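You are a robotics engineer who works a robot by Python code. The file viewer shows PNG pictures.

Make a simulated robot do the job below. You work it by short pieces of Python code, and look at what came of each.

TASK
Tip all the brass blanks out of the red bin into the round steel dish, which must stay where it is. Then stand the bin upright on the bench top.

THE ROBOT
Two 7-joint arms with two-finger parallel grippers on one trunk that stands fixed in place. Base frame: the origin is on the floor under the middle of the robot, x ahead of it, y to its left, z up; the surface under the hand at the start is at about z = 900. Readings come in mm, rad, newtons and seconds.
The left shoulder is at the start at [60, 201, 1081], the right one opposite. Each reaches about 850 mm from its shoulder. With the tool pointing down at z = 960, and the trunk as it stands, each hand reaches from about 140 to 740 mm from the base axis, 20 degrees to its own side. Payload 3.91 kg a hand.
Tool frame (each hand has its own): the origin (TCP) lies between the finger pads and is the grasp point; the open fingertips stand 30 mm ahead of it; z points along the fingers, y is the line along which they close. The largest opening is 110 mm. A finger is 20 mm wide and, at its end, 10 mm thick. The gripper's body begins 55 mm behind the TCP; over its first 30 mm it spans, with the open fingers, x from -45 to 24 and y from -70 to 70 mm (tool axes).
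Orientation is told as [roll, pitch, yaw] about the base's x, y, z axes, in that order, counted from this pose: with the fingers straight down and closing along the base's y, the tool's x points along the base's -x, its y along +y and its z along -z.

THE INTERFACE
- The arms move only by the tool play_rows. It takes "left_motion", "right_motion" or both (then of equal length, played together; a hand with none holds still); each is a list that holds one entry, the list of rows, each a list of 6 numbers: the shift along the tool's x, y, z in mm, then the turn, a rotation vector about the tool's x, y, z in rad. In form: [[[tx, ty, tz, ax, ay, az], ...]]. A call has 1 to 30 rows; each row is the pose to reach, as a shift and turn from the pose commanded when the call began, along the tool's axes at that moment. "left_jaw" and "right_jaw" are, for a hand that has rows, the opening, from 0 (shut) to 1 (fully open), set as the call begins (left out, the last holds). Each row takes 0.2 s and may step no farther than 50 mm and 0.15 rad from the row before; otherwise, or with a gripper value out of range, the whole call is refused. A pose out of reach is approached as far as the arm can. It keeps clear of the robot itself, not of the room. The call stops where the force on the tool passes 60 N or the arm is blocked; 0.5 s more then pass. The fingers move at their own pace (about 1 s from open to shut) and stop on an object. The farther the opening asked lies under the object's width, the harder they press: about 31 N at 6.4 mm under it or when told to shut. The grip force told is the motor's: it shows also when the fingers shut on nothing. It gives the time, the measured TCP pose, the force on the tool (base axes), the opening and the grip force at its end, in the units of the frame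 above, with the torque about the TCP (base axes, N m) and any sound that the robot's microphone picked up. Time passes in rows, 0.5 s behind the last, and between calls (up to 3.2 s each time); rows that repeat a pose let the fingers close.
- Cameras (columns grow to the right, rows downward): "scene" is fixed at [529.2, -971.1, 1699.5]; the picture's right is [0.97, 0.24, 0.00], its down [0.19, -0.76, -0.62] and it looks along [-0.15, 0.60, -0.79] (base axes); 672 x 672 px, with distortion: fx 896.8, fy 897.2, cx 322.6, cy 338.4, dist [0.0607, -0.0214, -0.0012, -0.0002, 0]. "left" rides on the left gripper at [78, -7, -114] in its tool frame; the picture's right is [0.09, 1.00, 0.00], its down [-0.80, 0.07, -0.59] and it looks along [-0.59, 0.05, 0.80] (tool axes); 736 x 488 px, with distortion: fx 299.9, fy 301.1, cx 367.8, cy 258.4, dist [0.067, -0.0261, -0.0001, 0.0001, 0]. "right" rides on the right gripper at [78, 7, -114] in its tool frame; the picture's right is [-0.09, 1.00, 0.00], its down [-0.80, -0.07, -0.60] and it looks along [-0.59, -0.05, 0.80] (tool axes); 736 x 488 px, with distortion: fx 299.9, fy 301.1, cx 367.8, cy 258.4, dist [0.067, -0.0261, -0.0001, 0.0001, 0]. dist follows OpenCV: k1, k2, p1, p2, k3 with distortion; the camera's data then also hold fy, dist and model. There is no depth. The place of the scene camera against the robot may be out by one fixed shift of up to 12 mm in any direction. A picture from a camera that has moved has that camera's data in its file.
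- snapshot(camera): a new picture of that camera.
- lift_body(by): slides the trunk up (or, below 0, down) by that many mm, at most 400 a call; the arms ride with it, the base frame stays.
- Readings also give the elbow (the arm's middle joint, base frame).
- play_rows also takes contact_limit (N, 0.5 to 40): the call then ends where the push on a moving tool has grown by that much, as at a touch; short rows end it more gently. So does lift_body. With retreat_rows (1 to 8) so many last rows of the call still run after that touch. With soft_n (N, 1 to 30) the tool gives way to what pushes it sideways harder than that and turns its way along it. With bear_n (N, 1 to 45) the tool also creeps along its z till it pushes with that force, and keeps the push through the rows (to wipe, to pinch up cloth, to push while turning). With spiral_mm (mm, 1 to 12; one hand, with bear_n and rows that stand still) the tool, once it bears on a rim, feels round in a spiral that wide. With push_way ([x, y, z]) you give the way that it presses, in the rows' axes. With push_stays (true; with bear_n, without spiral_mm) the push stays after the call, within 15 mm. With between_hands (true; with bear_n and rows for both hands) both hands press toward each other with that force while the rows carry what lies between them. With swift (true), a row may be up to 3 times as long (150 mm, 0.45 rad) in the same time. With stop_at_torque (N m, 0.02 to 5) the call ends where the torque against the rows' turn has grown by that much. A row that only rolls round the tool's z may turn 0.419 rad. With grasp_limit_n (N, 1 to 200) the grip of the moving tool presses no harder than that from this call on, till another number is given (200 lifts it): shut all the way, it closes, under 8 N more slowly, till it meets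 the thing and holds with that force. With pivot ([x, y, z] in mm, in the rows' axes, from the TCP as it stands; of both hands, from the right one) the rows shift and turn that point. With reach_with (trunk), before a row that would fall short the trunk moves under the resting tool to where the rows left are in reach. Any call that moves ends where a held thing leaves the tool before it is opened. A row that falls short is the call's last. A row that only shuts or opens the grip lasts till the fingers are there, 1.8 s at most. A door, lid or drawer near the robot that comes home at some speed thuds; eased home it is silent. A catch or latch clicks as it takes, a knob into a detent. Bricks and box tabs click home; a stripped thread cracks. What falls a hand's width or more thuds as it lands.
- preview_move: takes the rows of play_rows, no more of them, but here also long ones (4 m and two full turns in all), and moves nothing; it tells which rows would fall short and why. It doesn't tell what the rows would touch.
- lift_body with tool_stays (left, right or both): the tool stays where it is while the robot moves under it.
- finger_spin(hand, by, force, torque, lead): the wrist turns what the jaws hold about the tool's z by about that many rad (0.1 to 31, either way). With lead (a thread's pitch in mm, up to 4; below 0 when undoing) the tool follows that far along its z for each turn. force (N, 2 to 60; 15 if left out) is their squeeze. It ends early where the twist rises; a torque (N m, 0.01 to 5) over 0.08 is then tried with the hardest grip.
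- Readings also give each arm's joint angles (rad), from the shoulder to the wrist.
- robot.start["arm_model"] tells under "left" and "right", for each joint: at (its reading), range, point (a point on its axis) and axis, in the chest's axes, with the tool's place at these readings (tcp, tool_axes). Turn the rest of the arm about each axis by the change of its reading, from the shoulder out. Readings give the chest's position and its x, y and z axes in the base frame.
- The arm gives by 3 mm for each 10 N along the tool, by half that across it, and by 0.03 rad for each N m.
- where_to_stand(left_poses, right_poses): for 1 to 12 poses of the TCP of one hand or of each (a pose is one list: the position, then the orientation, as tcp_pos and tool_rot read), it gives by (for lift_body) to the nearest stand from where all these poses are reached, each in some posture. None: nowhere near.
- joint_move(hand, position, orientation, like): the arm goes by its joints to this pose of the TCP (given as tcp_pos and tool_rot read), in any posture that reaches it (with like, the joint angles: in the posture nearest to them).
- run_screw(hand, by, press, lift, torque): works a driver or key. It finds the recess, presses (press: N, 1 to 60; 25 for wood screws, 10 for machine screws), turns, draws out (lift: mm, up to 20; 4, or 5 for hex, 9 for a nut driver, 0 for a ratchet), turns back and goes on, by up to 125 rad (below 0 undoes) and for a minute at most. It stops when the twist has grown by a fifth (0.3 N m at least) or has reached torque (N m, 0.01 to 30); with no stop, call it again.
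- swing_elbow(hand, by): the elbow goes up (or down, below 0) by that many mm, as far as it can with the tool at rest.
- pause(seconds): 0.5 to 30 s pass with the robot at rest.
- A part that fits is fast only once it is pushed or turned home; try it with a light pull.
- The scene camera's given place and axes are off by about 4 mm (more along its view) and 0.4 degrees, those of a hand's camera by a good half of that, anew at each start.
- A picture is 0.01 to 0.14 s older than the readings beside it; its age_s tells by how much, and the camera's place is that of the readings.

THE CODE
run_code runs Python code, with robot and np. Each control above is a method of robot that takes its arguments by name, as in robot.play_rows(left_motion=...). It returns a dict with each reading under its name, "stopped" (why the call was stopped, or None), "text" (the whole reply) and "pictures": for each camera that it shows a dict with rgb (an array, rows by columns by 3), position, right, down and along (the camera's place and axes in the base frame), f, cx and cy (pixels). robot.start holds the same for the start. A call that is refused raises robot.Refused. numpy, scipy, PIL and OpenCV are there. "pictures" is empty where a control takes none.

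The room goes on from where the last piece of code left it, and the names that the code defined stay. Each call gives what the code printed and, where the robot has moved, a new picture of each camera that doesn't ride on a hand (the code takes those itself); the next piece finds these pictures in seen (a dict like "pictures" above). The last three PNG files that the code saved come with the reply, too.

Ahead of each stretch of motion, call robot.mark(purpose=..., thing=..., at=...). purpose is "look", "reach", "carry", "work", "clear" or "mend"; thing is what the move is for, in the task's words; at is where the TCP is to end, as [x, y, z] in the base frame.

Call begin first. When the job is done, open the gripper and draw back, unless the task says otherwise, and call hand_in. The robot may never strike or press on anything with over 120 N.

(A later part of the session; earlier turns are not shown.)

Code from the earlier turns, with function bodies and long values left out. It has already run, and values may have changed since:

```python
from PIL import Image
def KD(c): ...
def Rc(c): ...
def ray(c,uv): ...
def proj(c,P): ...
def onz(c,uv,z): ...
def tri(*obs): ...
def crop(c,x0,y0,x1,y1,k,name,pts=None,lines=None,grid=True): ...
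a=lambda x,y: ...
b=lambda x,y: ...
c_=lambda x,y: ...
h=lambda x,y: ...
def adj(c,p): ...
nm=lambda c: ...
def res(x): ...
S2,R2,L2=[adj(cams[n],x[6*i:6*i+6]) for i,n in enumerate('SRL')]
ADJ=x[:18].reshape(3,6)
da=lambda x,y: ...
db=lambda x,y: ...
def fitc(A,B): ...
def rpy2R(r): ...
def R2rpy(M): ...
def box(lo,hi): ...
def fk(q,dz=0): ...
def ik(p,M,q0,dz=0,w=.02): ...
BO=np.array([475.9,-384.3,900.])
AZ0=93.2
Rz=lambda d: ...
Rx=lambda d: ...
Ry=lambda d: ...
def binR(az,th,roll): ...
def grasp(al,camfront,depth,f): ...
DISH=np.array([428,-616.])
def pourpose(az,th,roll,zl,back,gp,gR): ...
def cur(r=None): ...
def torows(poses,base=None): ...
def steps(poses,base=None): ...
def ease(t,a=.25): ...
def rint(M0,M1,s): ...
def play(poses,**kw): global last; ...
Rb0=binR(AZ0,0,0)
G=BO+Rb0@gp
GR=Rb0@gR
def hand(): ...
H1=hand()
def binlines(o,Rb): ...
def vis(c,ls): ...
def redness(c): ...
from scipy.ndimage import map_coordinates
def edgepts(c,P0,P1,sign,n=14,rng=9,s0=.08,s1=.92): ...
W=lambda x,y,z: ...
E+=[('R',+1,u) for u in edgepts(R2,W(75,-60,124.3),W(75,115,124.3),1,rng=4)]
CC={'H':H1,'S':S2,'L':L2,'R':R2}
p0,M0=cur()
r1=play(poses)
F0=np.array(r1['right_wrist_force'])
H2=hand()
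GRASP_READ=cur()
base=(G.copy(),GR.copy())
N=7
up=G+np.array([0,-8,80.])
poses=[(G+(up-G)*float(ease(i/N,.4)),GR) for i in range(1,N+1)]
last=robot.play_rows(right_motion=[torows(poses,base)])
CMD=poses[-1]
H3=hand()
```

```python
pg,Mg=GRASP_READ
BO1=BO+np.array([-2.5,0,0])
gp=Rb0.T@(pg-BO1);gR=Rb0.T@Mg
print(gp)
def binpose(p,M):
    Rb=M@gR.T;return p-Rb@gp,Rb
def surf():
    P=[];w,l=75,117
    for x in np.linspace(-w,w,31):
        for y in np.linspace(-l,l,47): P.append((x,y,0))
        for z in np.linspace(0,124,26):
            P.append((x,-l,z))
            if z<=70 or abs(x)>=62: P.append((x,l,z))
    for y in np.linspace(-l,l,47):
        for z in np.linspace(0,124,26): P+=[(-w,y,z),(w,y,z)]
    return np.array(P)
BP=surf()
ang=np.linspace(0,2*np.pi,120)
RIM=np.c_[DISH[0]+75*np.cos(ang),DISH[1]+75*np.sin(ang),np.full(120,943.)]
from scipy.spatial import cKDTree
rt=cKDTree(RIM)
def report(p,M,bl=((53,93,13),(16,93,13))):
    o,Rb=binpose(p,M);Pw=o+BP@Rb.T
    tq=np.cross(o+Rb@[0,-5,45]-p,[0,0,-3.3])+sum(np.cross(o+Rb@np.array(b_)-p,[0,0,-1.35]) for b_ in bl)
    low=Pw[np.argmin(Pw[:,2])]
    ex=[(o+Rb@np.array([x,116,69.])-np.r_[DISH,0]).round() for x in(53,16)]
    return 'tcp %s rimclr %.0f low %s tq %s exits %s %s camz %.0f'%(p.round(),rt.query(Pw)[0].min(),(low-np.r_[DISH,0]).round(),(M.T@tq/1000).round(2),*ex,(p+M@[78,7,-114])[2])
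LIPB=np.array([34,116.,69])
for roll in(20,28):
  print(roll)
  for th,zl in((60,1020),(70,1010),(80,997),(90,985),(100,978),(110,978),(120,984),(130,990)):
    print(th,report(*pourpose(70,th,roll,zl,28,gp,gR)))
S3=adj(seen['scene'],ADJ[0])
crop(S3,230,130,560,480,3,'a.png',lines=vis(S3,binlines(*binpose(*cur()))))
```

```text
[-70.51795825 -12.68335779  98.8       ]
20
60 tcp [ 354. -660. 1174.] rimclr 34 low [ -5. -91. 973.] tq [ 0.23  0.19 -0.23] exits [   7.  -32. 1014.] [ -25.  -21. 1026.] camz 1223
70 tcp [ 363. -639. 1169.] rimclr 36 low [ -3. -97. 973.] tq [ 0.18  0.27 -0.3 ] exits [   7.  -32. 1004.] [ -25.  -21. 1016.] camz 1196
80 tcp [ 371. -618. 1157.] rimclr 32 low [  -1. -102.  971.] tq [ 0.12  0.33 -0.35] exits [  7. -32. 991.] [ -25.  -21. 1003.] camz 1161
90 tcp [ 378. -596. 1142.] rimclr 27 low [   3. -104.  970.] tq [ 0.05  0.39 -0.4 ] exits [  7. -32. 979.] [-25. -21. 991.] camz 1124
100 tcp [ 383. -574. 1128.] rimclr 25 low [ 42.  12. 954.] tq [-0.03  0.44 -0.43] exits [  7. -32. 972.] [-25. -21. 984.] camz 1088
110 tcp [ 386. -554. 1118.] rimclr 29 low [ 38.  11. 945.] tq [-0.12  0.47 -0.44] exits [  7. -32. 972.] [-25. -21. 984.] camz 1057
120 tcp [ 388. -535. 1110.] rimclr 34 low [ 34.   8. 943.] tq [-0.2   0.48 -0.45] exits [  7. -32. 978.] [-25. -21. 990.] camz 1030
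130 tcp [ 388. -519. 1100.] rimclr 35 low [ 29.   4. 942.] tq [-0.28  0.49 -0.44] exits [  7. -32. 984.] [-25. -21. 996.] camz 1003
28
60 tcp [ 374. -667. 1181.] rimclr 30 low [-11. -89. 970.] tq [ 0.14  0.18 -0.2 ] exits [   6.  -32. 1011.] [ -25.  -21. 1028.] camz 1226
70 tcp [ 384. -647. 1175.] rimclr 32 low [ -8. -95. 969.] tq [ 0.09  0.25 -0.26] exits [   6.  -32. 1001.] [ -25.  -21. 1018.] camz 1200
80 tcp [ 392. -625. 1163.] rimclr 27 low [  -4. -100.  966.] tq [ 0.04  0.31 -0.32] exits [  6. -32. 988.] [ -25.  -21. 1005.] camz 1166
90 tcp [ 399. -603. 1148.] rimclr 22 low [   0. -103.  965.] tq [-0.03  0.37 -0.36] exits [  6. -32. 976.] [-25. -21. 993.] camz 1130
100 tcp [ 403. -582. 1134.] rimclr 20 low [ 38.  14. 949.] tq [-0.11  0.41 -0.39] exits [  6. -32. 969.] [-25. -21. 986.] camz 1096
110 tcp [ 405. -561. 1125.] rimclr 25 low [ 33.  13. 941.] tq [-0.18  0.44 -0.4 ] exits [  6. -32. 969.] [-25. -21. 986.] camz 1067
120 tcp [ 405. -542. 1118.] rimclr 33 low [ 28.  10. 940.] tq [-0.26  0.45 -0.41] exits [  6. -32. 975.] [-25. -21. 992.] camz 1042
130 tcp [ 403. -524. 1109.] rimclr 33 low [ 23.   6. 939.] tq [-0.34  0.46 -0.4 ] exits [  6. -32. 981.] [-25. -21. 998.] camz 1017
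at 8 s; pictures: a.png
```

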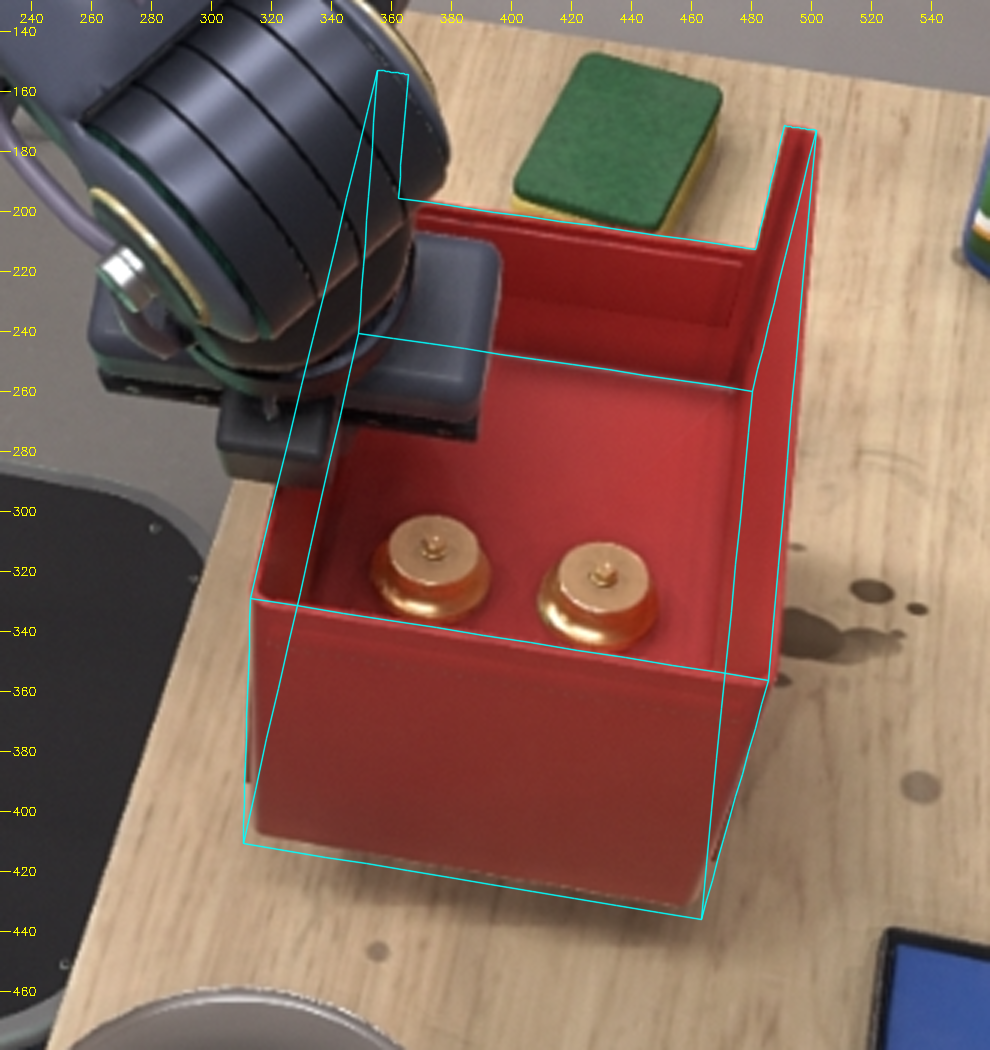

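```python
ROLL=28;AZ=70
TH=[60,65,70,80,90,100,110,120,130,140];ZL=[1016,1011,1006,995,984,978,978,984,990,996]
from scipy.interpolate import PchipInterpolator
zl=PchipInterpolator(TH,ZL)
def PP(th): return pourpose(AZ,th,ROLL,float(zl(th)),28,gp,gR)
pA,MA=PP(65)
pc,Mc=CMD
dR=binR(AZ0,0,0).T@Mc   # commanded tool in level-bin frame
def pathA(s):
    th=65*s;ro=ROLL*s**1.8;az=AZ0+(AZ-AZ0)*s
    M=binR(az,th,ro)@rint(dR,gR,s)
    c1=pc+np.array([-5,-90,50.]);c2=pA+np.array([-5,15,2.])
    p=(1-s)**3*pc+3*s*(1-s)**2*c1+3*s*s*(1-s)*c2+s**3*pA
    return p,M
N=22
posesA=[pathA(float(ease(i/N,.25))) for i in range(1,N+1)]
print(steps(posesA,CMD))
q=np.array(last['right_joint angles'])
for p,M in posesA:
    q,e,er,pts=ik(p,M,q)
    print(report(p,M).split(' tq')[0],q.round(2),round(e,1))
print(robot.preview_move(right_motion=[torows(posesA+[PP(t) for t in(80,95,110,125,140)],CMD)])['text'])
```

```text
(np.float64(20.986559153190054), 0.07794207594678312)
tcp [ 405. -411. 1078.] rimclr 45 low [114. 341. 976.] [ 0.4   0.33 -0.22  1.4   0.15  1.5   0.89] 0.0
tcp [ 405. -415. 1081.] rimclr 46 low [115. 334. 976.] [ 0.4   0.32 -0.22  1.4   0.14  1.5   0.9 ] 0.0
tcp [ 404. -423. 1085.] rimclr 50 low [116. 321. 976.] [ 0.4   0.32 -0.23  1.38  0.11  1.5   0.91] 0.0
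tcp [ 403. -434. 1090.] rimclr 58 low [116. 303. 976.] [ 0.39  0.31 -0.23  1.36  0.08  1.5   0.93] 0.0
tcp [ 402. -449. 1098.] rimclr 68 low [117. 279. 976.] [ 0.39  0.3  -0.25  1.33  0.04  1.5   0.95] 0.0
tcp [ 400. -467. 1106.] rimclr 75 low [115. 249. 975.] [ 0.38  0.3  -0.26  1.29 -0.01  1.51  0.97] 0.0
tcp [ 398. -486. 1115.] rimclr 79 low [113. 218. 975.] [ 0.37  0.3  -0.28  1.25 -0.07  1.52  0.99] 0.0
tcp [ 396. -505. 1123.] rimclr 78 low [109. 186. 974.] [ 0.36  0.31 -0.3   1.2  -0.12  1.54  1.01] 0.0
tcp [ 393. -525. 1131.] rimclr 72 low [104. 154. 974.] [ 0.35  0.33 -0.33  1.15 -0.18  1.55  1.01] 0.0
tcp [ 391. -543. 1138.] rimclr 62 low [ 97. 123. 973.] [ 0.35  0.35 -0.35  1.09 -0.23  1.57  1.02] 0.0
tcp [ 389. -561. 1145.] rimclr 48 low [ 89.  92. 972.] [ 0.34  0.38 -0.39  1.04 -0.28  1.59  1.02] 0.0
tcp [ 386. -579. 1152.] rimclr 35 low [ 80.  62. 972.] [ 0.33  0.41 -0.42  0.98 -0.32  1.61  1.01] 0.0
tcp [ 384. -595. 1157.] rimclr 28 low [ 70.  33. 971.] [ 0.32  0.45 -0.46  0.92 -0.37  1.62  1.  ] 0.0
tcp [ 382. -610. 1162.] rimclr 32 low [ 58.   6. 970.] [ 0.31  0.49 -0.51  0.87 -0.4   1.64  0.98] 0.0
tcp [ 381. -623. 1166.] rimclr 36 low [ 46. -18. 969.] [ 0.31  0.53 -0.55  0.81 -0.43  1.65  0.97] 0.0
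tcp [ 380. -635. 1170.] rimclr 34 low [ 33. -40. 968.] [ 0.3   0.58 -0.61  0.77 -0.46  1.66  0.95] 0.0
tcp [ 379. -644. 1172.] rimclr 27 low [ 20. -60. 967.] [ 0.29  0.62 -0.66  0.73 -0.49  1.67  0.92] 0.0
tcp [ 379. -650. 1174.] rimclr 24 low [ 10. -73. 967.] [ 0.28  0.66 -0.71  0.71 -0.5   1.67  0.91] 0.0
tcp [ 379. -654. 1174.] rimclr 24 low [  1. -82. 966.] [ 0.27  0.68 -0.76  0.69 -0.51  1.67  0.89] 0.0
tcp [ 379. -656. 1174.] rimclr 26 low [ -5. -88. 966.] [ 0.26  0.7  -0.8   0.69 -0.51  1.66  0.88] 0.0
tcp [ 379. -657. 1174.] rimclr 27 low [ -9. -91. 965.] [ 0.25  0.72 -0.83  0.68 -0.5   1.66  0.87] 0.0
tcp [ 379. -657. 1174.] rimclr 28 low [-10. -92. 965.] [ 0.24  0.73 -0.86  0.68 -0.48  1.66  0.86] 0.0
every row is in reach
at 8 s; pictures: scene
```

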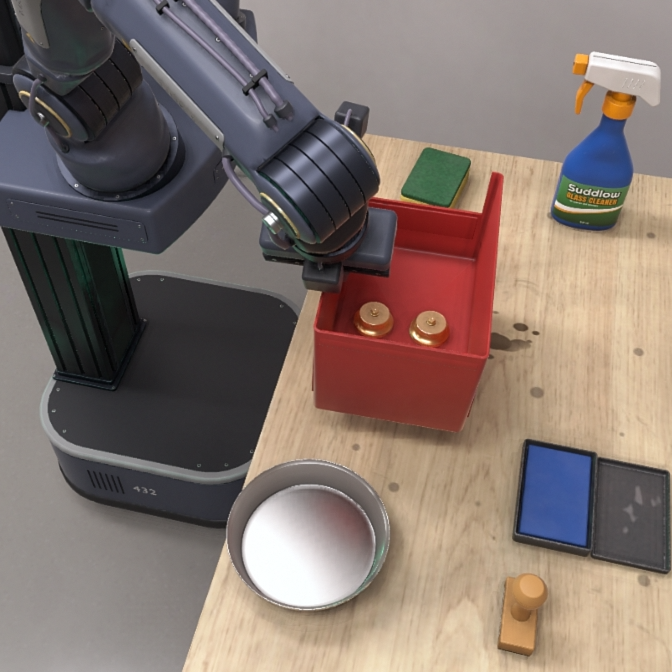

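```python
robot.mark(purpose='carry',thing='red bin',at=pA.round().tolist())
last=robot.play_rows(right_motion=[torows(posesA,CMD)]);print(last['text'])
CMD=posesA[-1]
print(CMD[0],R2rpy(CMD[1]))
H4=hand();crop(H4,0,0,736,488,2,'a.png',lines=vis(H4,binlines(*binpose(*cur()))+[RIM]))
```

```text
t: 13.2
left_tcp_pos: [377.4, -0.6, 1233.1]
left_tool_rot: [0.002, -0.001, -0.002]
left_wrist_force: [-0.6, -0.7, 0.6]
left_wrist_torque: [0.04, -0.01, -0.04]
left_gripper_width: 109.8
left_grasp_force: 0.1
left_joint angles: [-0.838, 0.408, -0.086, 1.299, -0.222, 1.679, 0.757]
left_elbow: [150.7, 213.1, 1406.6]
right_tcp_pos: [376.6, -657.8, 1174.5]
right_tool_rot: [-0.574, -0.569, -1.569]
right_wrist_force: [0.2, 0.1, -6.6]
right_wrist_torque: [0.38, 0.15, 0.01]
right_gripper_width: 3.0
right_grasp_force: 30.3
right_joint angles: [0.319, 0.651, -0.564, 0.719, -0.707, 1.693, 0.946]
right_elbow: [253.7, -356.5, 1309.0]
right joints allow a turn about the tool's z of: [2.094, -4.014]
trunk travel left (down, up): [-525.0, 65.0]
chest position: [1.9, -0.9, 1081.0]
chest axes: [[1.0, 0.0, -0.002], [0.0, 1.0, 0.0017], [0.002, -0.0017, 1.0]]
[ 379.34871743 -657.22225229 1174.16336238] [-0.58188542 -0.56795406 -1.56232344]
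at 13 s; pictures: scene, a.png
```

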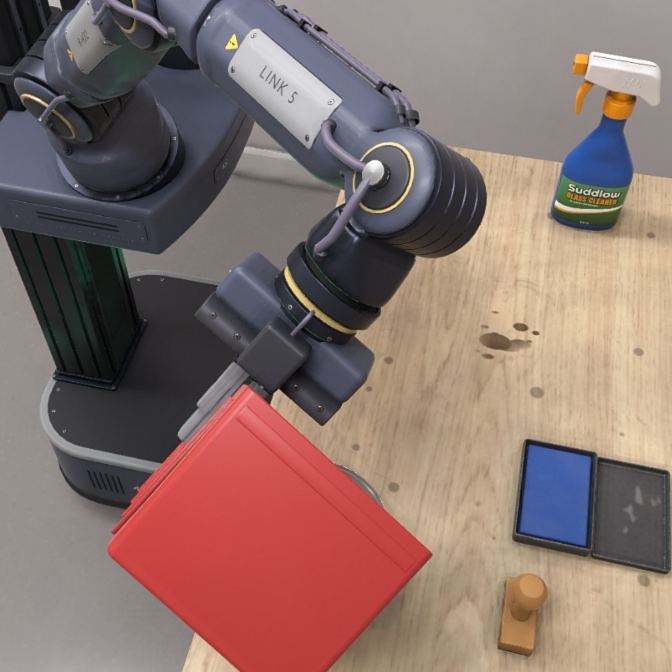

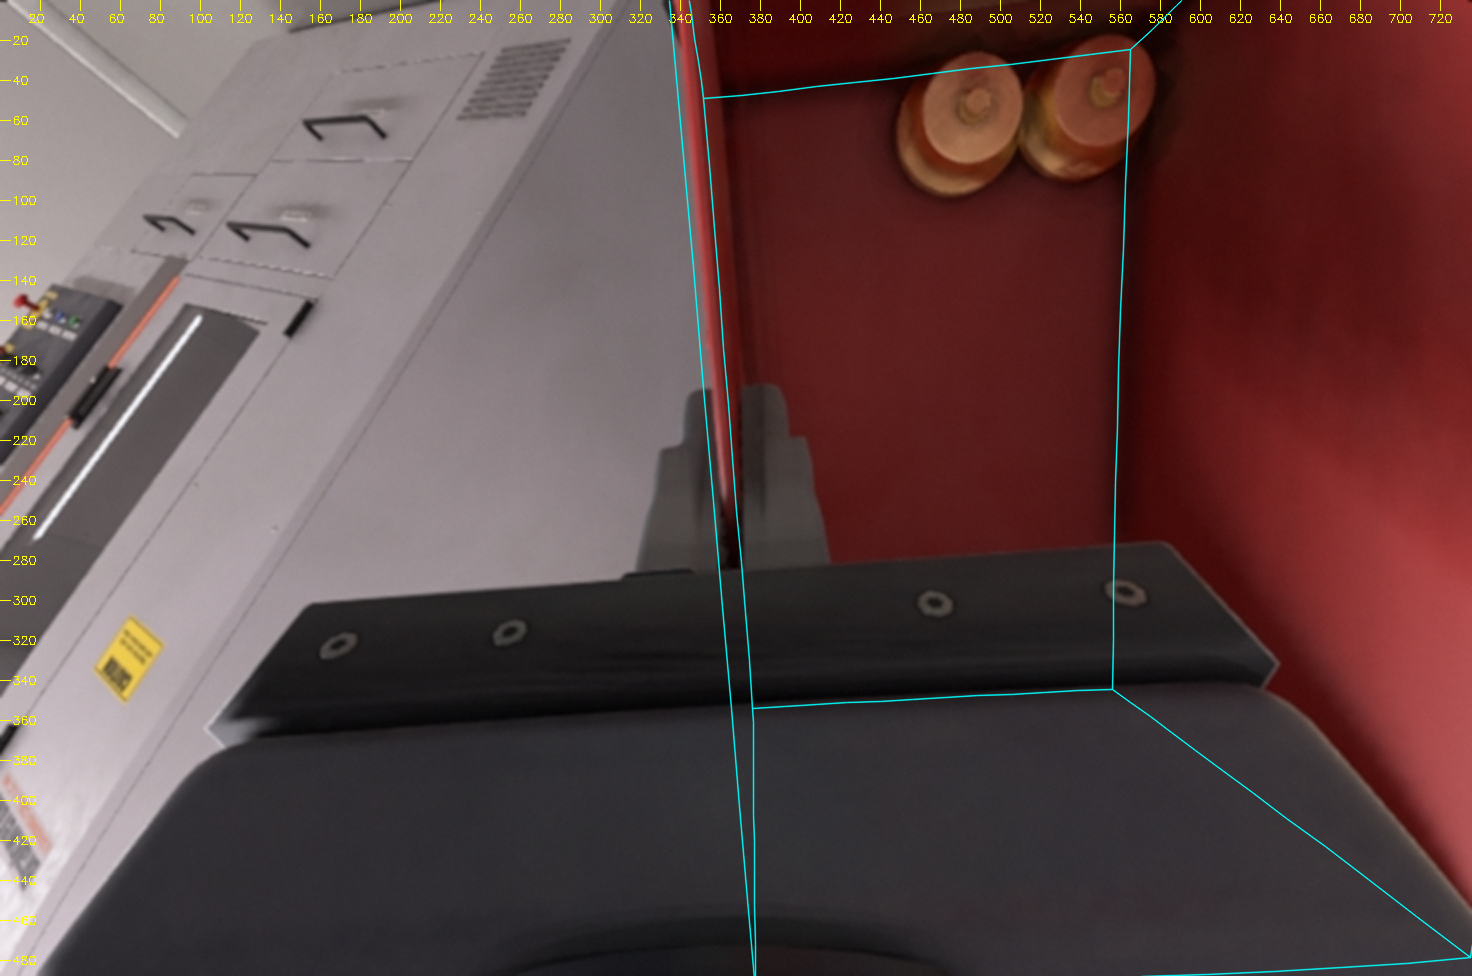

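```python
print('now',report(*cur()));print('cmd',report(*CMD))
OFF=np.array([3.,0,0])
N=9
posesB=[]
for i in range(1,N+1):
    s=float(ease(i/N,.3));p,M=PP(65+27*s);posesB.append((p+OFF*s,M))
print(steps(posesB,CMD))
robot.mark(purpose='work',thing='tip the brass blanks into the steel dish',at=PP(122)[0].round().tolist())
last=robot.play_rows(right_motion=[torows(posesB,CMD)]);print(last['text'])
CMD=posesB[-1]
print('now',report(*cur()));print('cmd',report(*CMD))
H5=hand();crop(H5,0,0,736,488,2,'a.png',lines=vis(H5,binlines(*binpose(*cur()))+[RIM]))
S5=adj(robot.snapshot(camera='scene')['pictures']['scene'],ADJ[0])
crop(S5,60,200,520,672,2,'b.png',lines=vis(S5,binlines(*binpose(*cur()))+[RIM]))
```

```text
now tcp [ 377. -658. 1174.] rimclr 29 low [-12. -93. 966.] tq [ 0.13  0.22 -0.24] exits [   5.  -33. 1003.] [ -26.  -22. 1020.] camz 1210
cmd tcp [ 379. -657. 1174.] rimclr 28 low [-10. -92. 965.] tq [ 0.12  0.22 -0.23] exits [   6.  -32. 1002.] [ -25.  -21. 1019.] camz 1209
(np.float64(11.64565092570969), 0.07479982508547156)
t: 15.5
left_tcp_pos: [377.5, -0.6, 1233.0]
left_tool_rot: [0.002, 0.001, -0.002]
left_wrist_force: [-0.1, -0.2, -0.3]
left_wrist_torque: [0.01, 0.01, -0.05]
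left_gripper_width: 109.8
left_grasp_force: 0.0
left_joint angles: [-0.838, 0.408, -0.084, 1.295, -0.222, 1.681, 0.757]
left_elbow: [151.2, 215.5, 1406.6]
right_tcp_pos: [403.2, -598.7, 1144.2]
right_tool_rot: [-0.884, -0.915, -1.127]
right_wrist_force: [-0.5, -0.8, -4.5]
right_wrist_torque: [0.44, 0.18, 0.0]
right_gripper_width: 3.0
right_grasp_force: 31.1
right_joint angles: [-0.031, 0.595, -0.663, 1.297, -1.141, 1.442, 1.412]
right_elbow: [252.7, -293.2, 1342.2]
right joints allow a turn about the tool's z of: [1.571, -4.363]
trunk travel left (down, up): [-525.0, 65.0]
chest position: [2.6, -1.7, 1079.9]
chest axes: [[1.0, 0.0, -0.0021], [0.0, 1.0, 0.0013], [0.0021, -0.0013, 1.0]]
now tcp [ 403. -599. 1144.] rimclr 20 low [ 45.  15. 961.] tq [-0.05  0.37 -0.36] exits [ 10. -31. 973.] [-21. -20. 991.] camz 1123
cmd tcp [ 403. -599. 1144.] rimclr 20 low [ 45.  13. 961.] tq [-0.05  0.38 -0.36] exits [  9. -32. 973.] [-22. -21. 991.] camz 1122
at 17 s; pictures: scene, a.png, b.png
```

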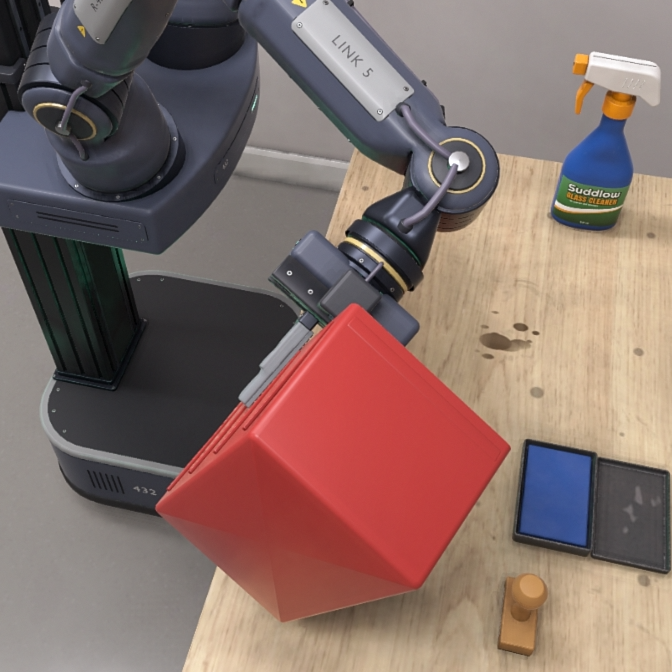

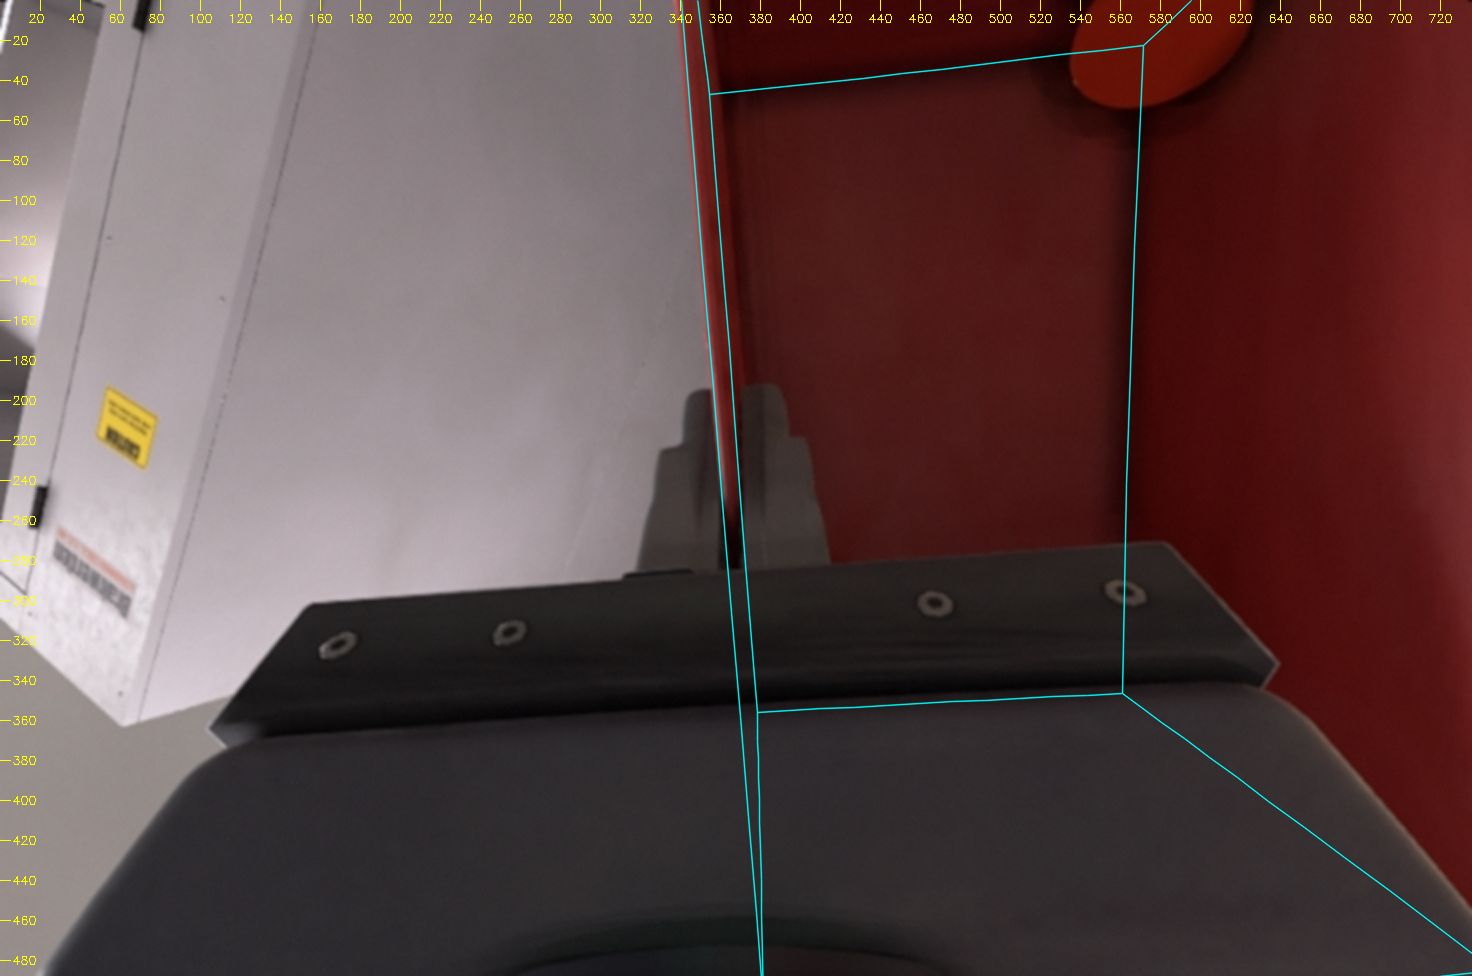

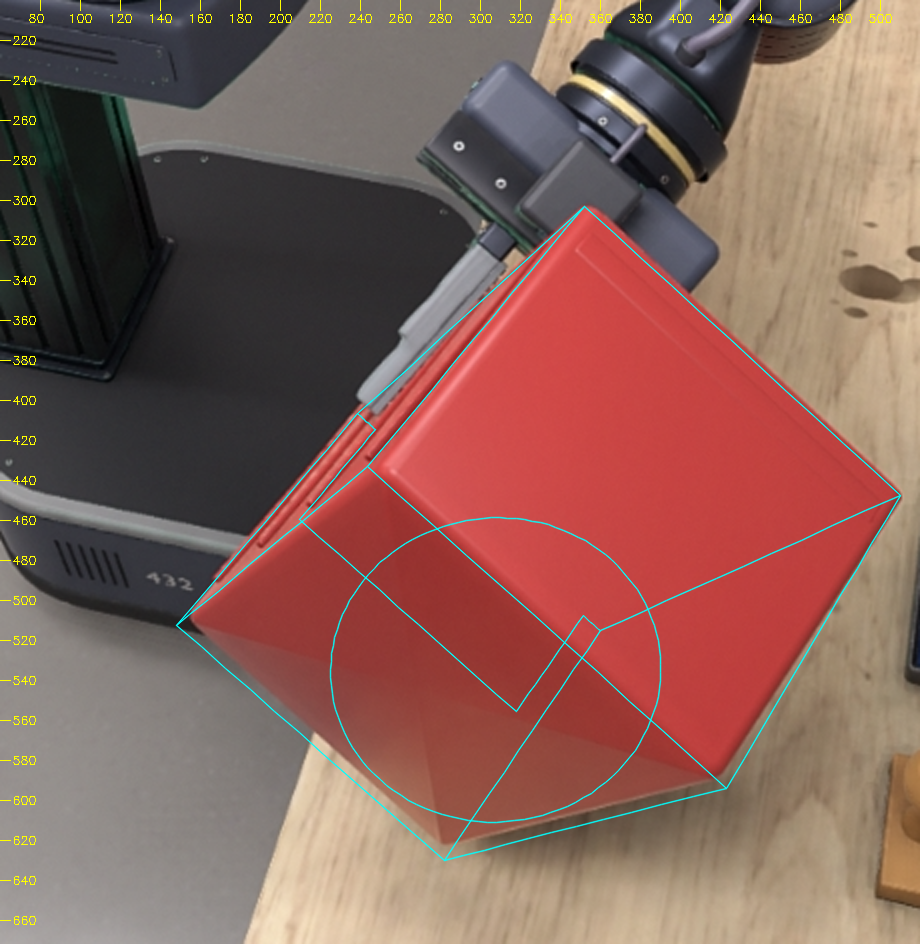

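```python
r=robot.pause(seconds=0.5);print('\n'.join(l for l in r['text'].splitlines() if not l.startswith('left')))
last=r
Lq=robot.snapshot(camera='left')['pictures']['left']
crop(Lq,0,0,368,300,3,'a.png')
H5=hand()
im=np.clip((H5['rgb'][0:140,400:736]/255.)**.55*255,0,255).astype(np.uint8)
Image.fromarray(im).resize((1344,560),Image.BICUBIC).save('b.png')
```

```text
t: 17.4
right_tcp_pos: [403.0, -598.6, 1144.2]
right_tool_rot: [-0.887, -0.917, -1.124]
right_wrist_force: [-0.5, -0.7, -4.6]
right_mean force: [0.39, -0.14, -4.44]
right_wrist_torque: [0.33, 0.2, 0.03]
right_gripper_width: 3.0
right_grasp_force: 30.5
right_joint angles: [-0.03, 0.597, -0.663, 1.295, -1.14, 1.445, 1.41]
right_elbow: [252.7, -293.2, 1342.2]
trunk travel left (down, up): [-525.0, 65.0]
chest position: [2.5, -1.7, 1079.9]
chest axes: [[1.0, 0.0, -0.002], [0.0, 1.0, 0.0013], [0.002, -0.0013, 1.0]]
at 17 s; pictures: scene, a.png, b.png
```

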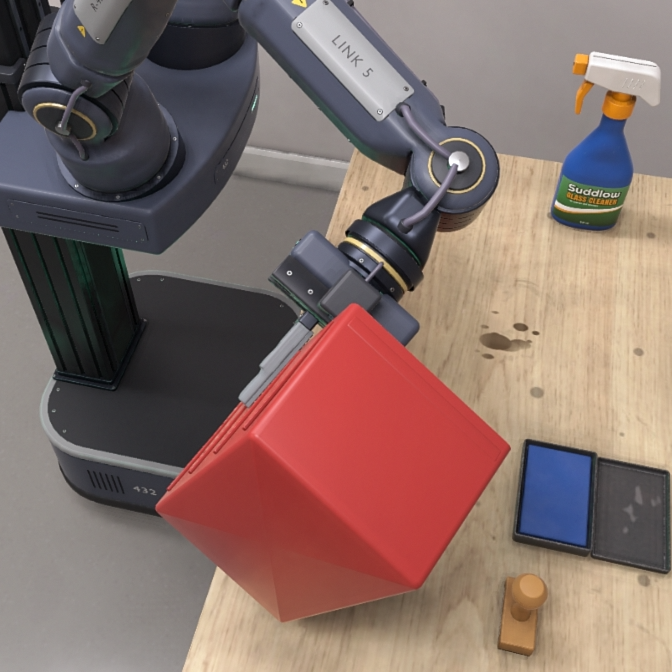

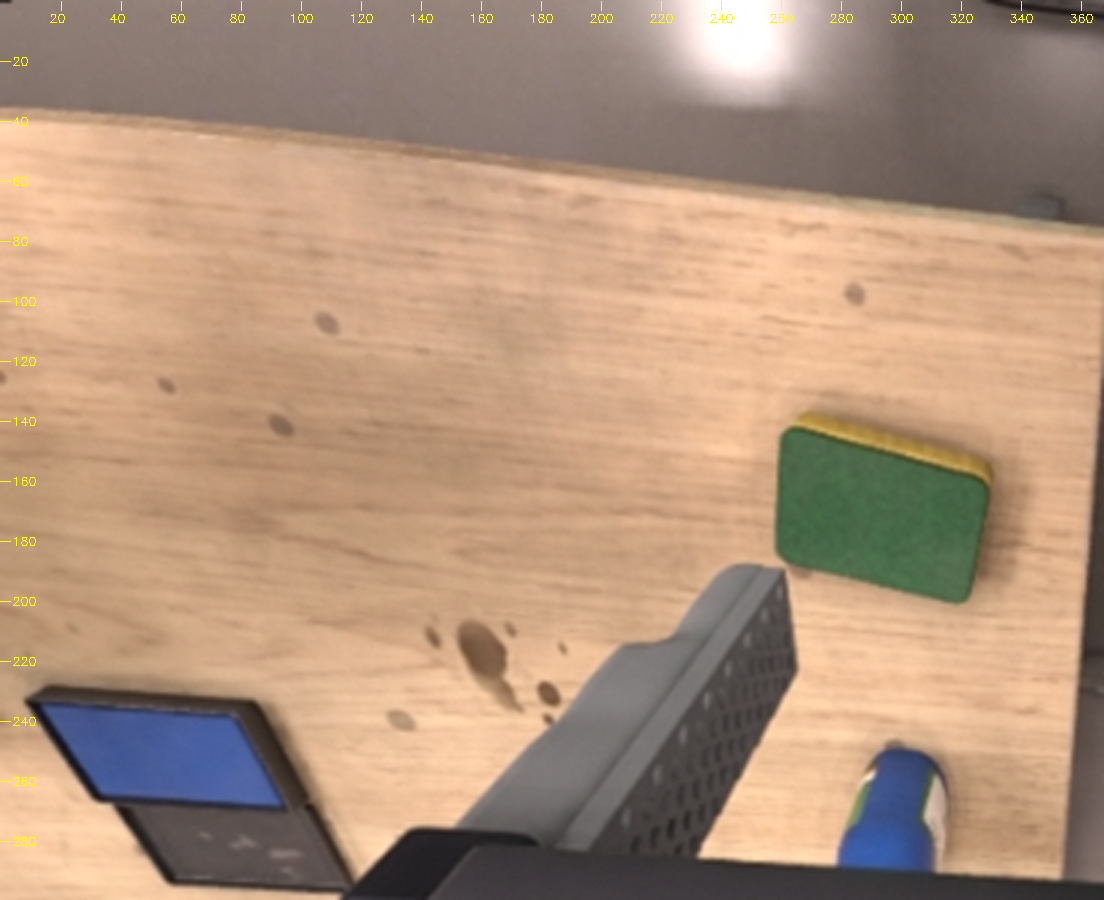

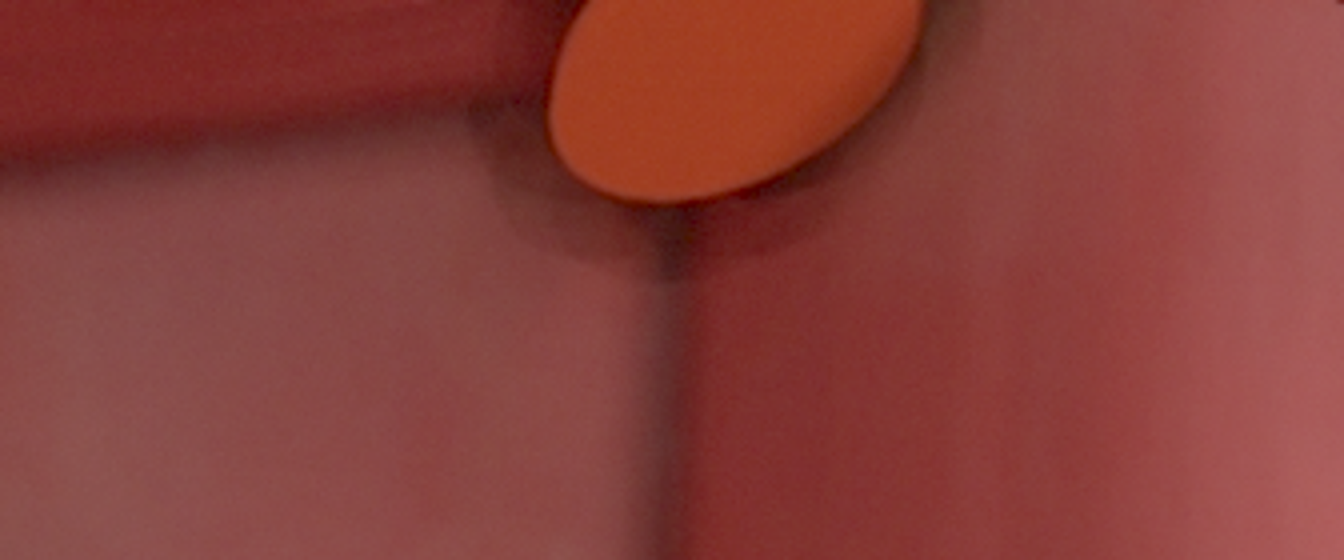

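```python
N=15
posesC=[]
for i in range(1,N+1):
    s=float(ease(i/N,.2));p,M=PP(92+32*s);posesC.append((p+OFF*(1-s),M))
print(steps(posesC,CMD));print(report(*posesC[7]));print(report(*posesC[-1]))
robot.mark(purpose='work',thing='tip the brass blanks into the steel dish',at=posesC[-1][0].round().tolist())
last=robot.play_rows(right_motion=[torows(posesC,CMD)]);print(last['text'])
CMD=posesC[-1]
H6=hand();crop(H6,0,0,736,488,2,'a.png')
```

```text
(np.float64(6.578600433568386), 0.046542113386515635)
tcp [ 406. -562. 1126.] rimclr 24 low [ 35.  13. 942.] tq [-0.18  0.44 -0.4 ] exits [  8. -32. 969.] [-23. -21. 986.] camz 1069
tcp [ 404. -534. 1115.] rimclr 33 low [ 26.   9. 939.] tq [-0.3   0.46 -0.4 ] exits [  6. -32. 977.] [-25. -21. 995.] camz 1032
t: 20.9
left_tcp_pos: [377.5, -0.2, 1233.0]
left_tool_rot: [0.002, 0.001, -0.002]
left_wrist_force: [-0.1, 0.1, 0.3]
left_wrist_torque: [-0.02, 0.03, 0.0]
left_gripper_width: 109.8
left_grasp_force: 0.0
left_joint angles: [-0.84, 0.41, -0.084, 1.293, -0.222, 1.681, 0.759]
left_elbow: [151.2, 215.5, 1406.6]
right_tcp_pos: [403.1, -533.9, 1115.9]
right_tool_rot: [-1.771, -1.063, -0.107]
right_wrist_force: [-1.3, -0.3, -3.6]
right_wrist_torque: [0.23, 0.19, -0.04]
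right_gripper_width: 3.0
right_grasp_force: 31.0
right_joint angles: [-0.257, 0.75, -0.791, 1.737, -1.56, 1.475, 1.955]
right_elbow: [282.6, -230.2, 1333.5]
right joints allow a turn about the tool's z of: [1.047, -4.887]
trunk travel left (down, up): [-525.0, 65.0]
chest position: [2.5, -1.2, 1079.9]
chest axes: [[1.0, 0.0, -0.002], [0.0, 1.0, 0.0009], [0.002, -0.0009, 1.0]]
at 21 s; pictures: scene, a.png
```

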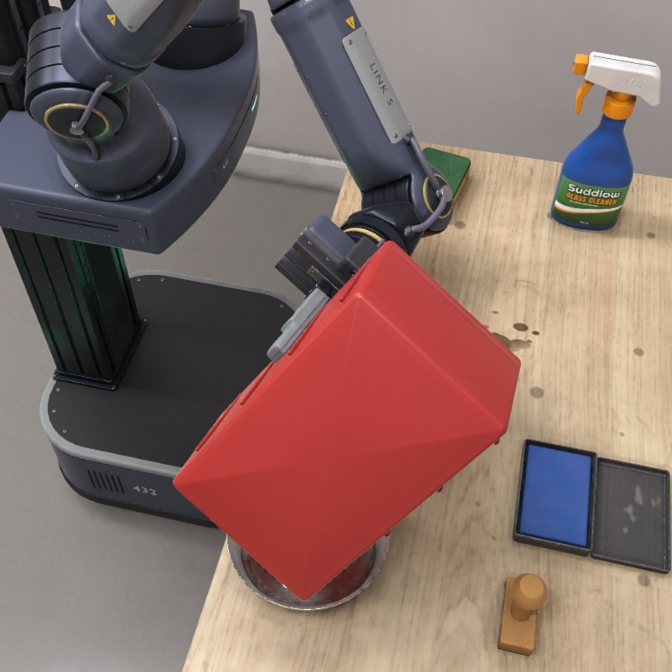

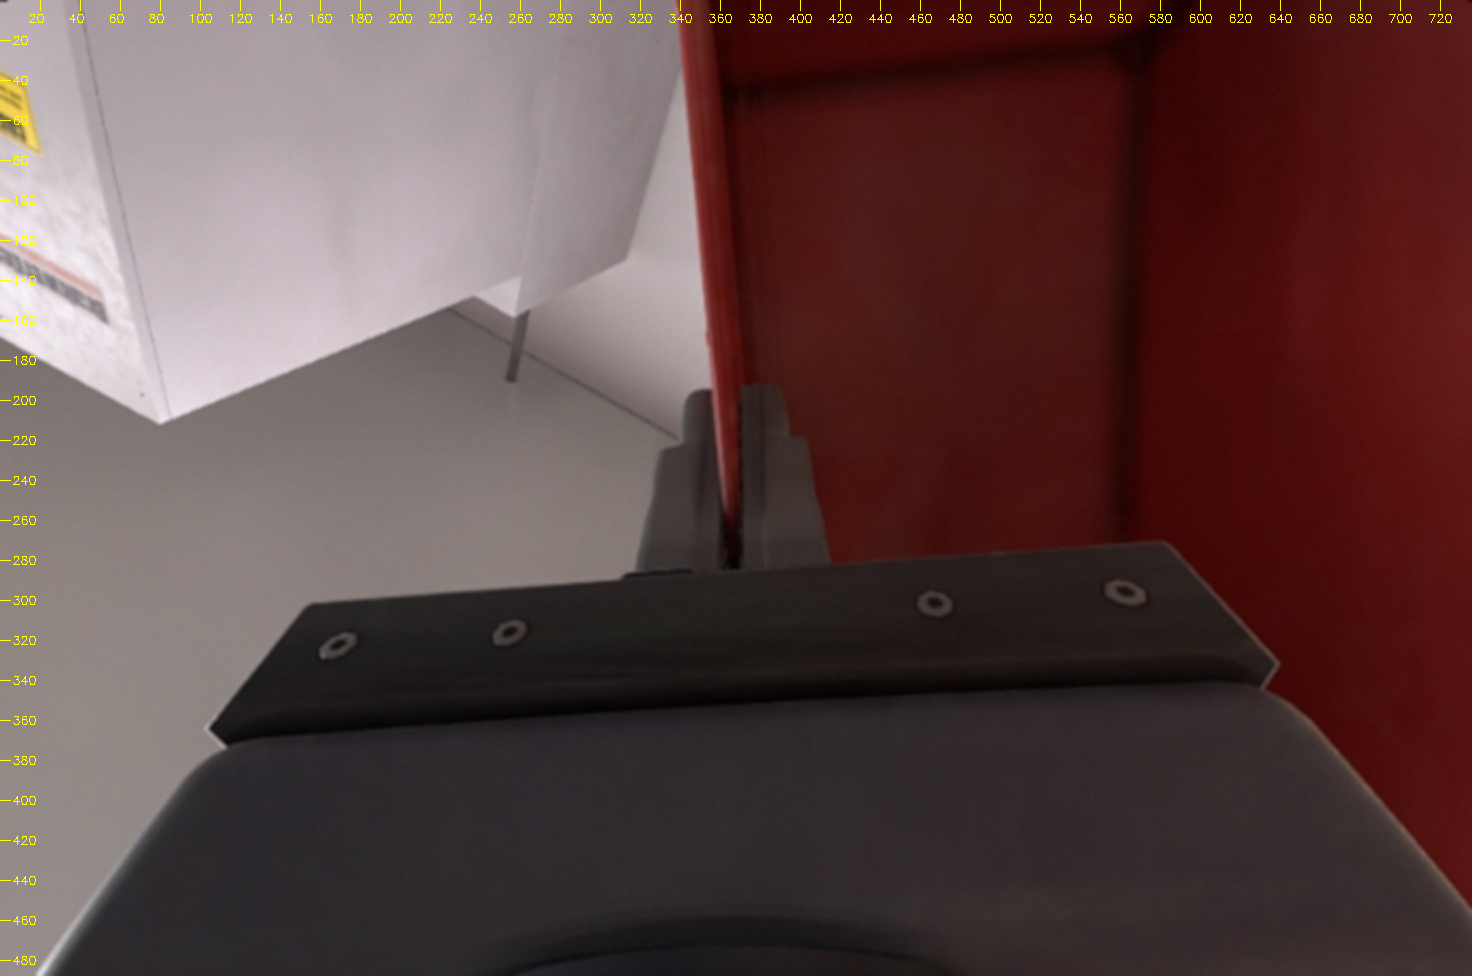

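```python
r=robot.pause(seconds=0.8);print('\n'.join(l for l in r['text'].splitlines() if not l.startswith('left')));last=r
p,M=cur();o,Rb=binpose(p,M)
print('empty',np.cross(o+Rb@[0,-5,45]-p,[0,0,-3.2])/1000,'one more',np.cross(o+Rb@[53,105,60]-p,[0,0,-1.4])/1000)
S6=adj(robot.snapshot(camera='scene')['pictures']['scene'],ADJ[0])
crop(S6,200,480,420,640,5,'a.png',lines=vis(S6,[RIM]))
# way back
pe,Me=CMD
SET=pg+np.array([0,0,0.]);SETR=Mg
hover=SET+[0,0,22]
def pathD(s):
    th=124*(1-s);ro=ROLL*(1-s)**1.3;az=AZ+(AZ0-AZ)*s
    M=binR(az,th,ro)@gR
    c1=pe+np.array([0,0,110.]);c2=hover+np.array([-3,10,115.])
    return (1-s)**3*pe+3*s*(1-s)**2*c1+3*s*s*(1-s)*c2+s**3*hover,M
N=24
posesD=[pathD(float(ease(i/N,.2))) for i in range(1,N+1)]
print(steps(posesD,CMD))
q=np.array(last['right_joint angles'])
for p,M in posesD:
    q,e,er,pts=ik(p,M,q)
    o,Rb=binpose(p,M);Pw=o+BP@Rb.T
    print(report(p,M).split(' tq')[0],'xmin %.0f xmax %.0f'%(Pw[:,0].min(),Pw[:,0].max()),q.round(2),round(e,1))
print(robot.preview_move(right_motion=[torows(posesD,CMD)])['text'])
```

```text
t: 21.7
right_tcp_pos: [402.9, -534.1, 1115.8]
right_tool_rot: [-1.766, -1.064, -0.109]
right_wrist_force: [0.4, 0.4, -2.9]
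right_mean force: [0.28, -0.22, -3.39]
right_wrist_torque: [0.26, 0.19, 0.0]
right_gripper_width: 3.0
right_grasp_force: 31.1
right_joint angles: [-0.257, 0.749, -0.791, 1.737, -1.56, 1.475, 1.953]
right_elbow: [282.6, -230.2, 1333.5]
trunk travel left (down, up): [-525.0, 65.0]
chest position: [2.4, -1.2, 1079.9]
chest axes: [[1.0, 0.0, -0.002], [0.0, 1.0, 0.0009], [0.002, -0.0009, 1.0]]
empty [0.22729898 0.16724384 0.        ] one more [0.16352231 0.05022221 0.        ]
(np.float64(16.70690661819752), 0.11531404546423475)
tcp [ 404. -534. 1117.] rimclr 33 low [ 27.  10. 941.] xmin 325 xmax 584 [-0.26  0.77 -0.81  1.72 -1.54  1.45  1.94] 0.0
tcp [ 404. -534. 1122.] rimclr 33 low [ 30.  14. 945.] xmin 324 xmax 585 [-0.28  0.75 -0.83  1.7  -1.51  1.44  1.92] 0.0
tcp [ 404. -533. 1130.] rimclr 32 low [ 35.  22. 952.] xmin 324 xmax 585 [-0.31  0.72 -0.84  1.69 -1.47  1.42  1.88] 0.0
tcp [ 404. -531. 1139.] rimclr 28 low [ 42.  34. 961.] xmin 325 xmax 584 [-0.33  0.67 -0.84  1.66 -1.41  1.41  1.82] 0.0
tcp [ 404. -527. 1149.] rimclr 28 low [ 51.  51. 971.] xmin 326 xmax 583 [-0.36  0.62 -0.84  1.62 -1.34  1.41  1.76] 0.0
tcp [ 404. -521. 1157.] rimclr 41 low [ 60.  72. 981.] xmin 329 xmax 581 [-0.38  0.56 -0.83  1.59 -1.26  1.42  1.7 ] 0.0
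tcp [ 404. -514. 1162.] rimclr 50 low [ 70.  94. 990.] xmin 333 xmax 578 [-0.4   0.52 -0.82  1.55 -1.17  1.43  1.65] 0.0
tcp [ 404. -505. 1165.] rimclr 52 low [ 49.  -3. 993.] xmin 338 xmax 575 [-0.41  0.47 -0.81  1.52 -1.09  1.43  1.61] 0.0
tcp [ 404. -496. 1165.] rimclr 46 low [ 57.  23. 987.] xmin 344 xmax 571 [-0.42  0.43 -0.8   1.5  -1.    1.44  1.57] 0.0
tcp [ 403. -485. 1163.] rimclr 38 low [ 65.  51. 980.] xmin 350 xmax 568 [-0.42  0.4  -0.79  1.49 -0.92  1.44  1.54] 0.0
tcp [ 403. -475. 1158.] rimclr 42 low [ 73.  80. 973.] xmin 357 xmax 564 [-0.42  0.36 -0.77  1.48 -0.83  1.44  1.51] 0.0
tcp [ 403. -464. 1152.] rimclr 57 low [ 81. 110. 966.] xmin 363 xmax 560 [-0.42  0.33 -0.76  1.48 -0.74  1.43  1.49] 0.0
tcp [ 403. -453. 1144.] rimclr 77 low [ 88. 140. 959.] xmin 370 xmax 557 [-0.4   0.3  -0.75  1.48 -0.65  1.42  1.46] 0.0
tcp [ 403. -443. 1134.] rimclr 92 low [ 95. 171. 952.] xmin 376 xmax 555 [-0.38  0.28 -0.73  1.49 -0.56  1.39  1.42] 0.0
tcp [ 403. -433. 1123.] rimclr 100 low [101. 201. 946.] xmin 381 xmax 552 [-0.34  0.26 -0.72  1.51 -0.46  1.36  1.38] 0.0
tcp [ 403. -424. 1111.] rimclr 100 low [107. 230. 941.] xmin 386 xmax 551 [-0.3   0.25 -0.71  1.52 -0.35  1.33  1.31] 0.0
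tcp [ 403. -416. 1097.] rimclr 93 low [111. 258. 936.] xmin 389 xmax 550 [-0.24  0.25 -0.69  1.54 -0.23  1.31  1.23] 0.0
tcp [ 403. -410. 1082.] rimclr 78 low [114. 284. 932.] xmin 392 xmax 550 [-0.17  0.26 -0.68  1.55 -0.11  1.29  1.13] 0.0
tcp [ 403. -405. 1066.] rimclr 57 low [115. 307. 928.] xmin 393 xmax 550 [-0.08  0.29 -0.65  1.56  0.02  1.28  1.02] 0.0
tcp [ 403. -402. 1050.] rimclr 35 low [116. 326. 926.] xmin 394 xmax 551 [ 0.01  0.32 -0.63  1.56  0.13  1.29  0.9 ] 0.0
tcp [ 403. -400. 1037.] rimclr 28 low [115. 339. 924.] xmin 393 xmax 553 [ 0.08  0.36 -0.61  1.55  0.22  1.32  0.82] 0.0
tcp [ 404. -400. 1028.] rimclr 33 low [115. 347. 923.] xmin 393 xmax 554 [ 0.13  0.39 -0.59  1.54  0.28  1.34  0.75] 0.0
tcp [ 404. -401. 1023.] rimclr 36 low [114. 351. 922.] xmin 392 xmax 555 [ 0.17  0.41 -0.58  1.53  0.31  1.36  0.72] 0.0
tcp [ 404. -401. 1021.] rimclr 37 low [-23. 111. 922.] xmin 392 xmax 555 [ 0.18  0.42 -0.57  1.52  0.32  1.36  0.71] 0.0
every row is in reach
at 22 s; pictures: scene, a.png
```

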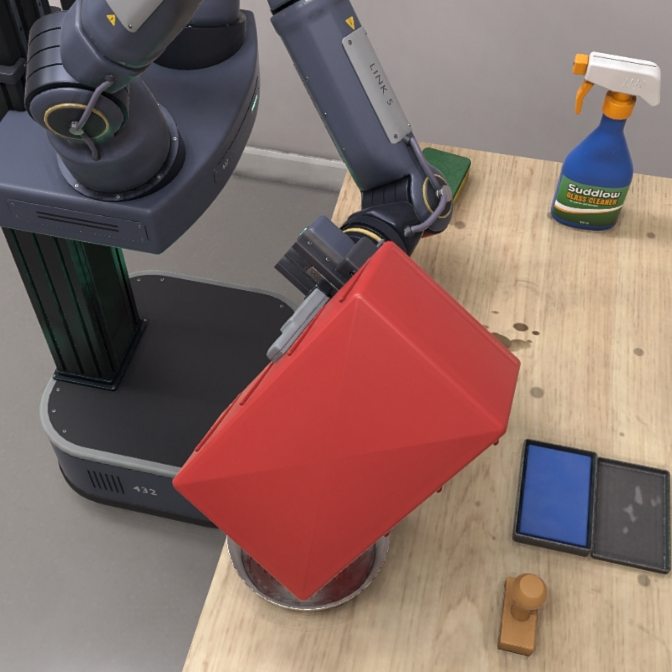

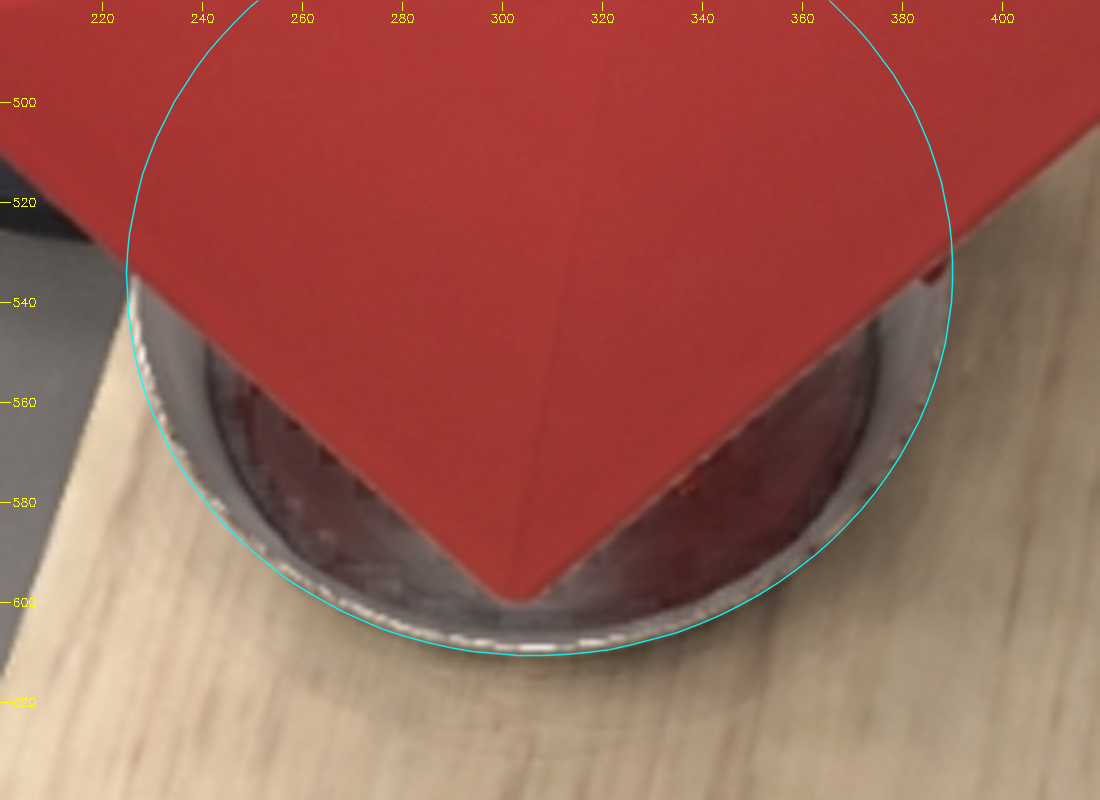

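```python
Lq=robot.snapshot(camera='left')['pictures']['left']
crop(Lq,0,0,368,300,3,'a.png',lines=vis(Lq,binlines(BO1,Rb0)))
```

```text
at 22 s; pictures: a.png
```

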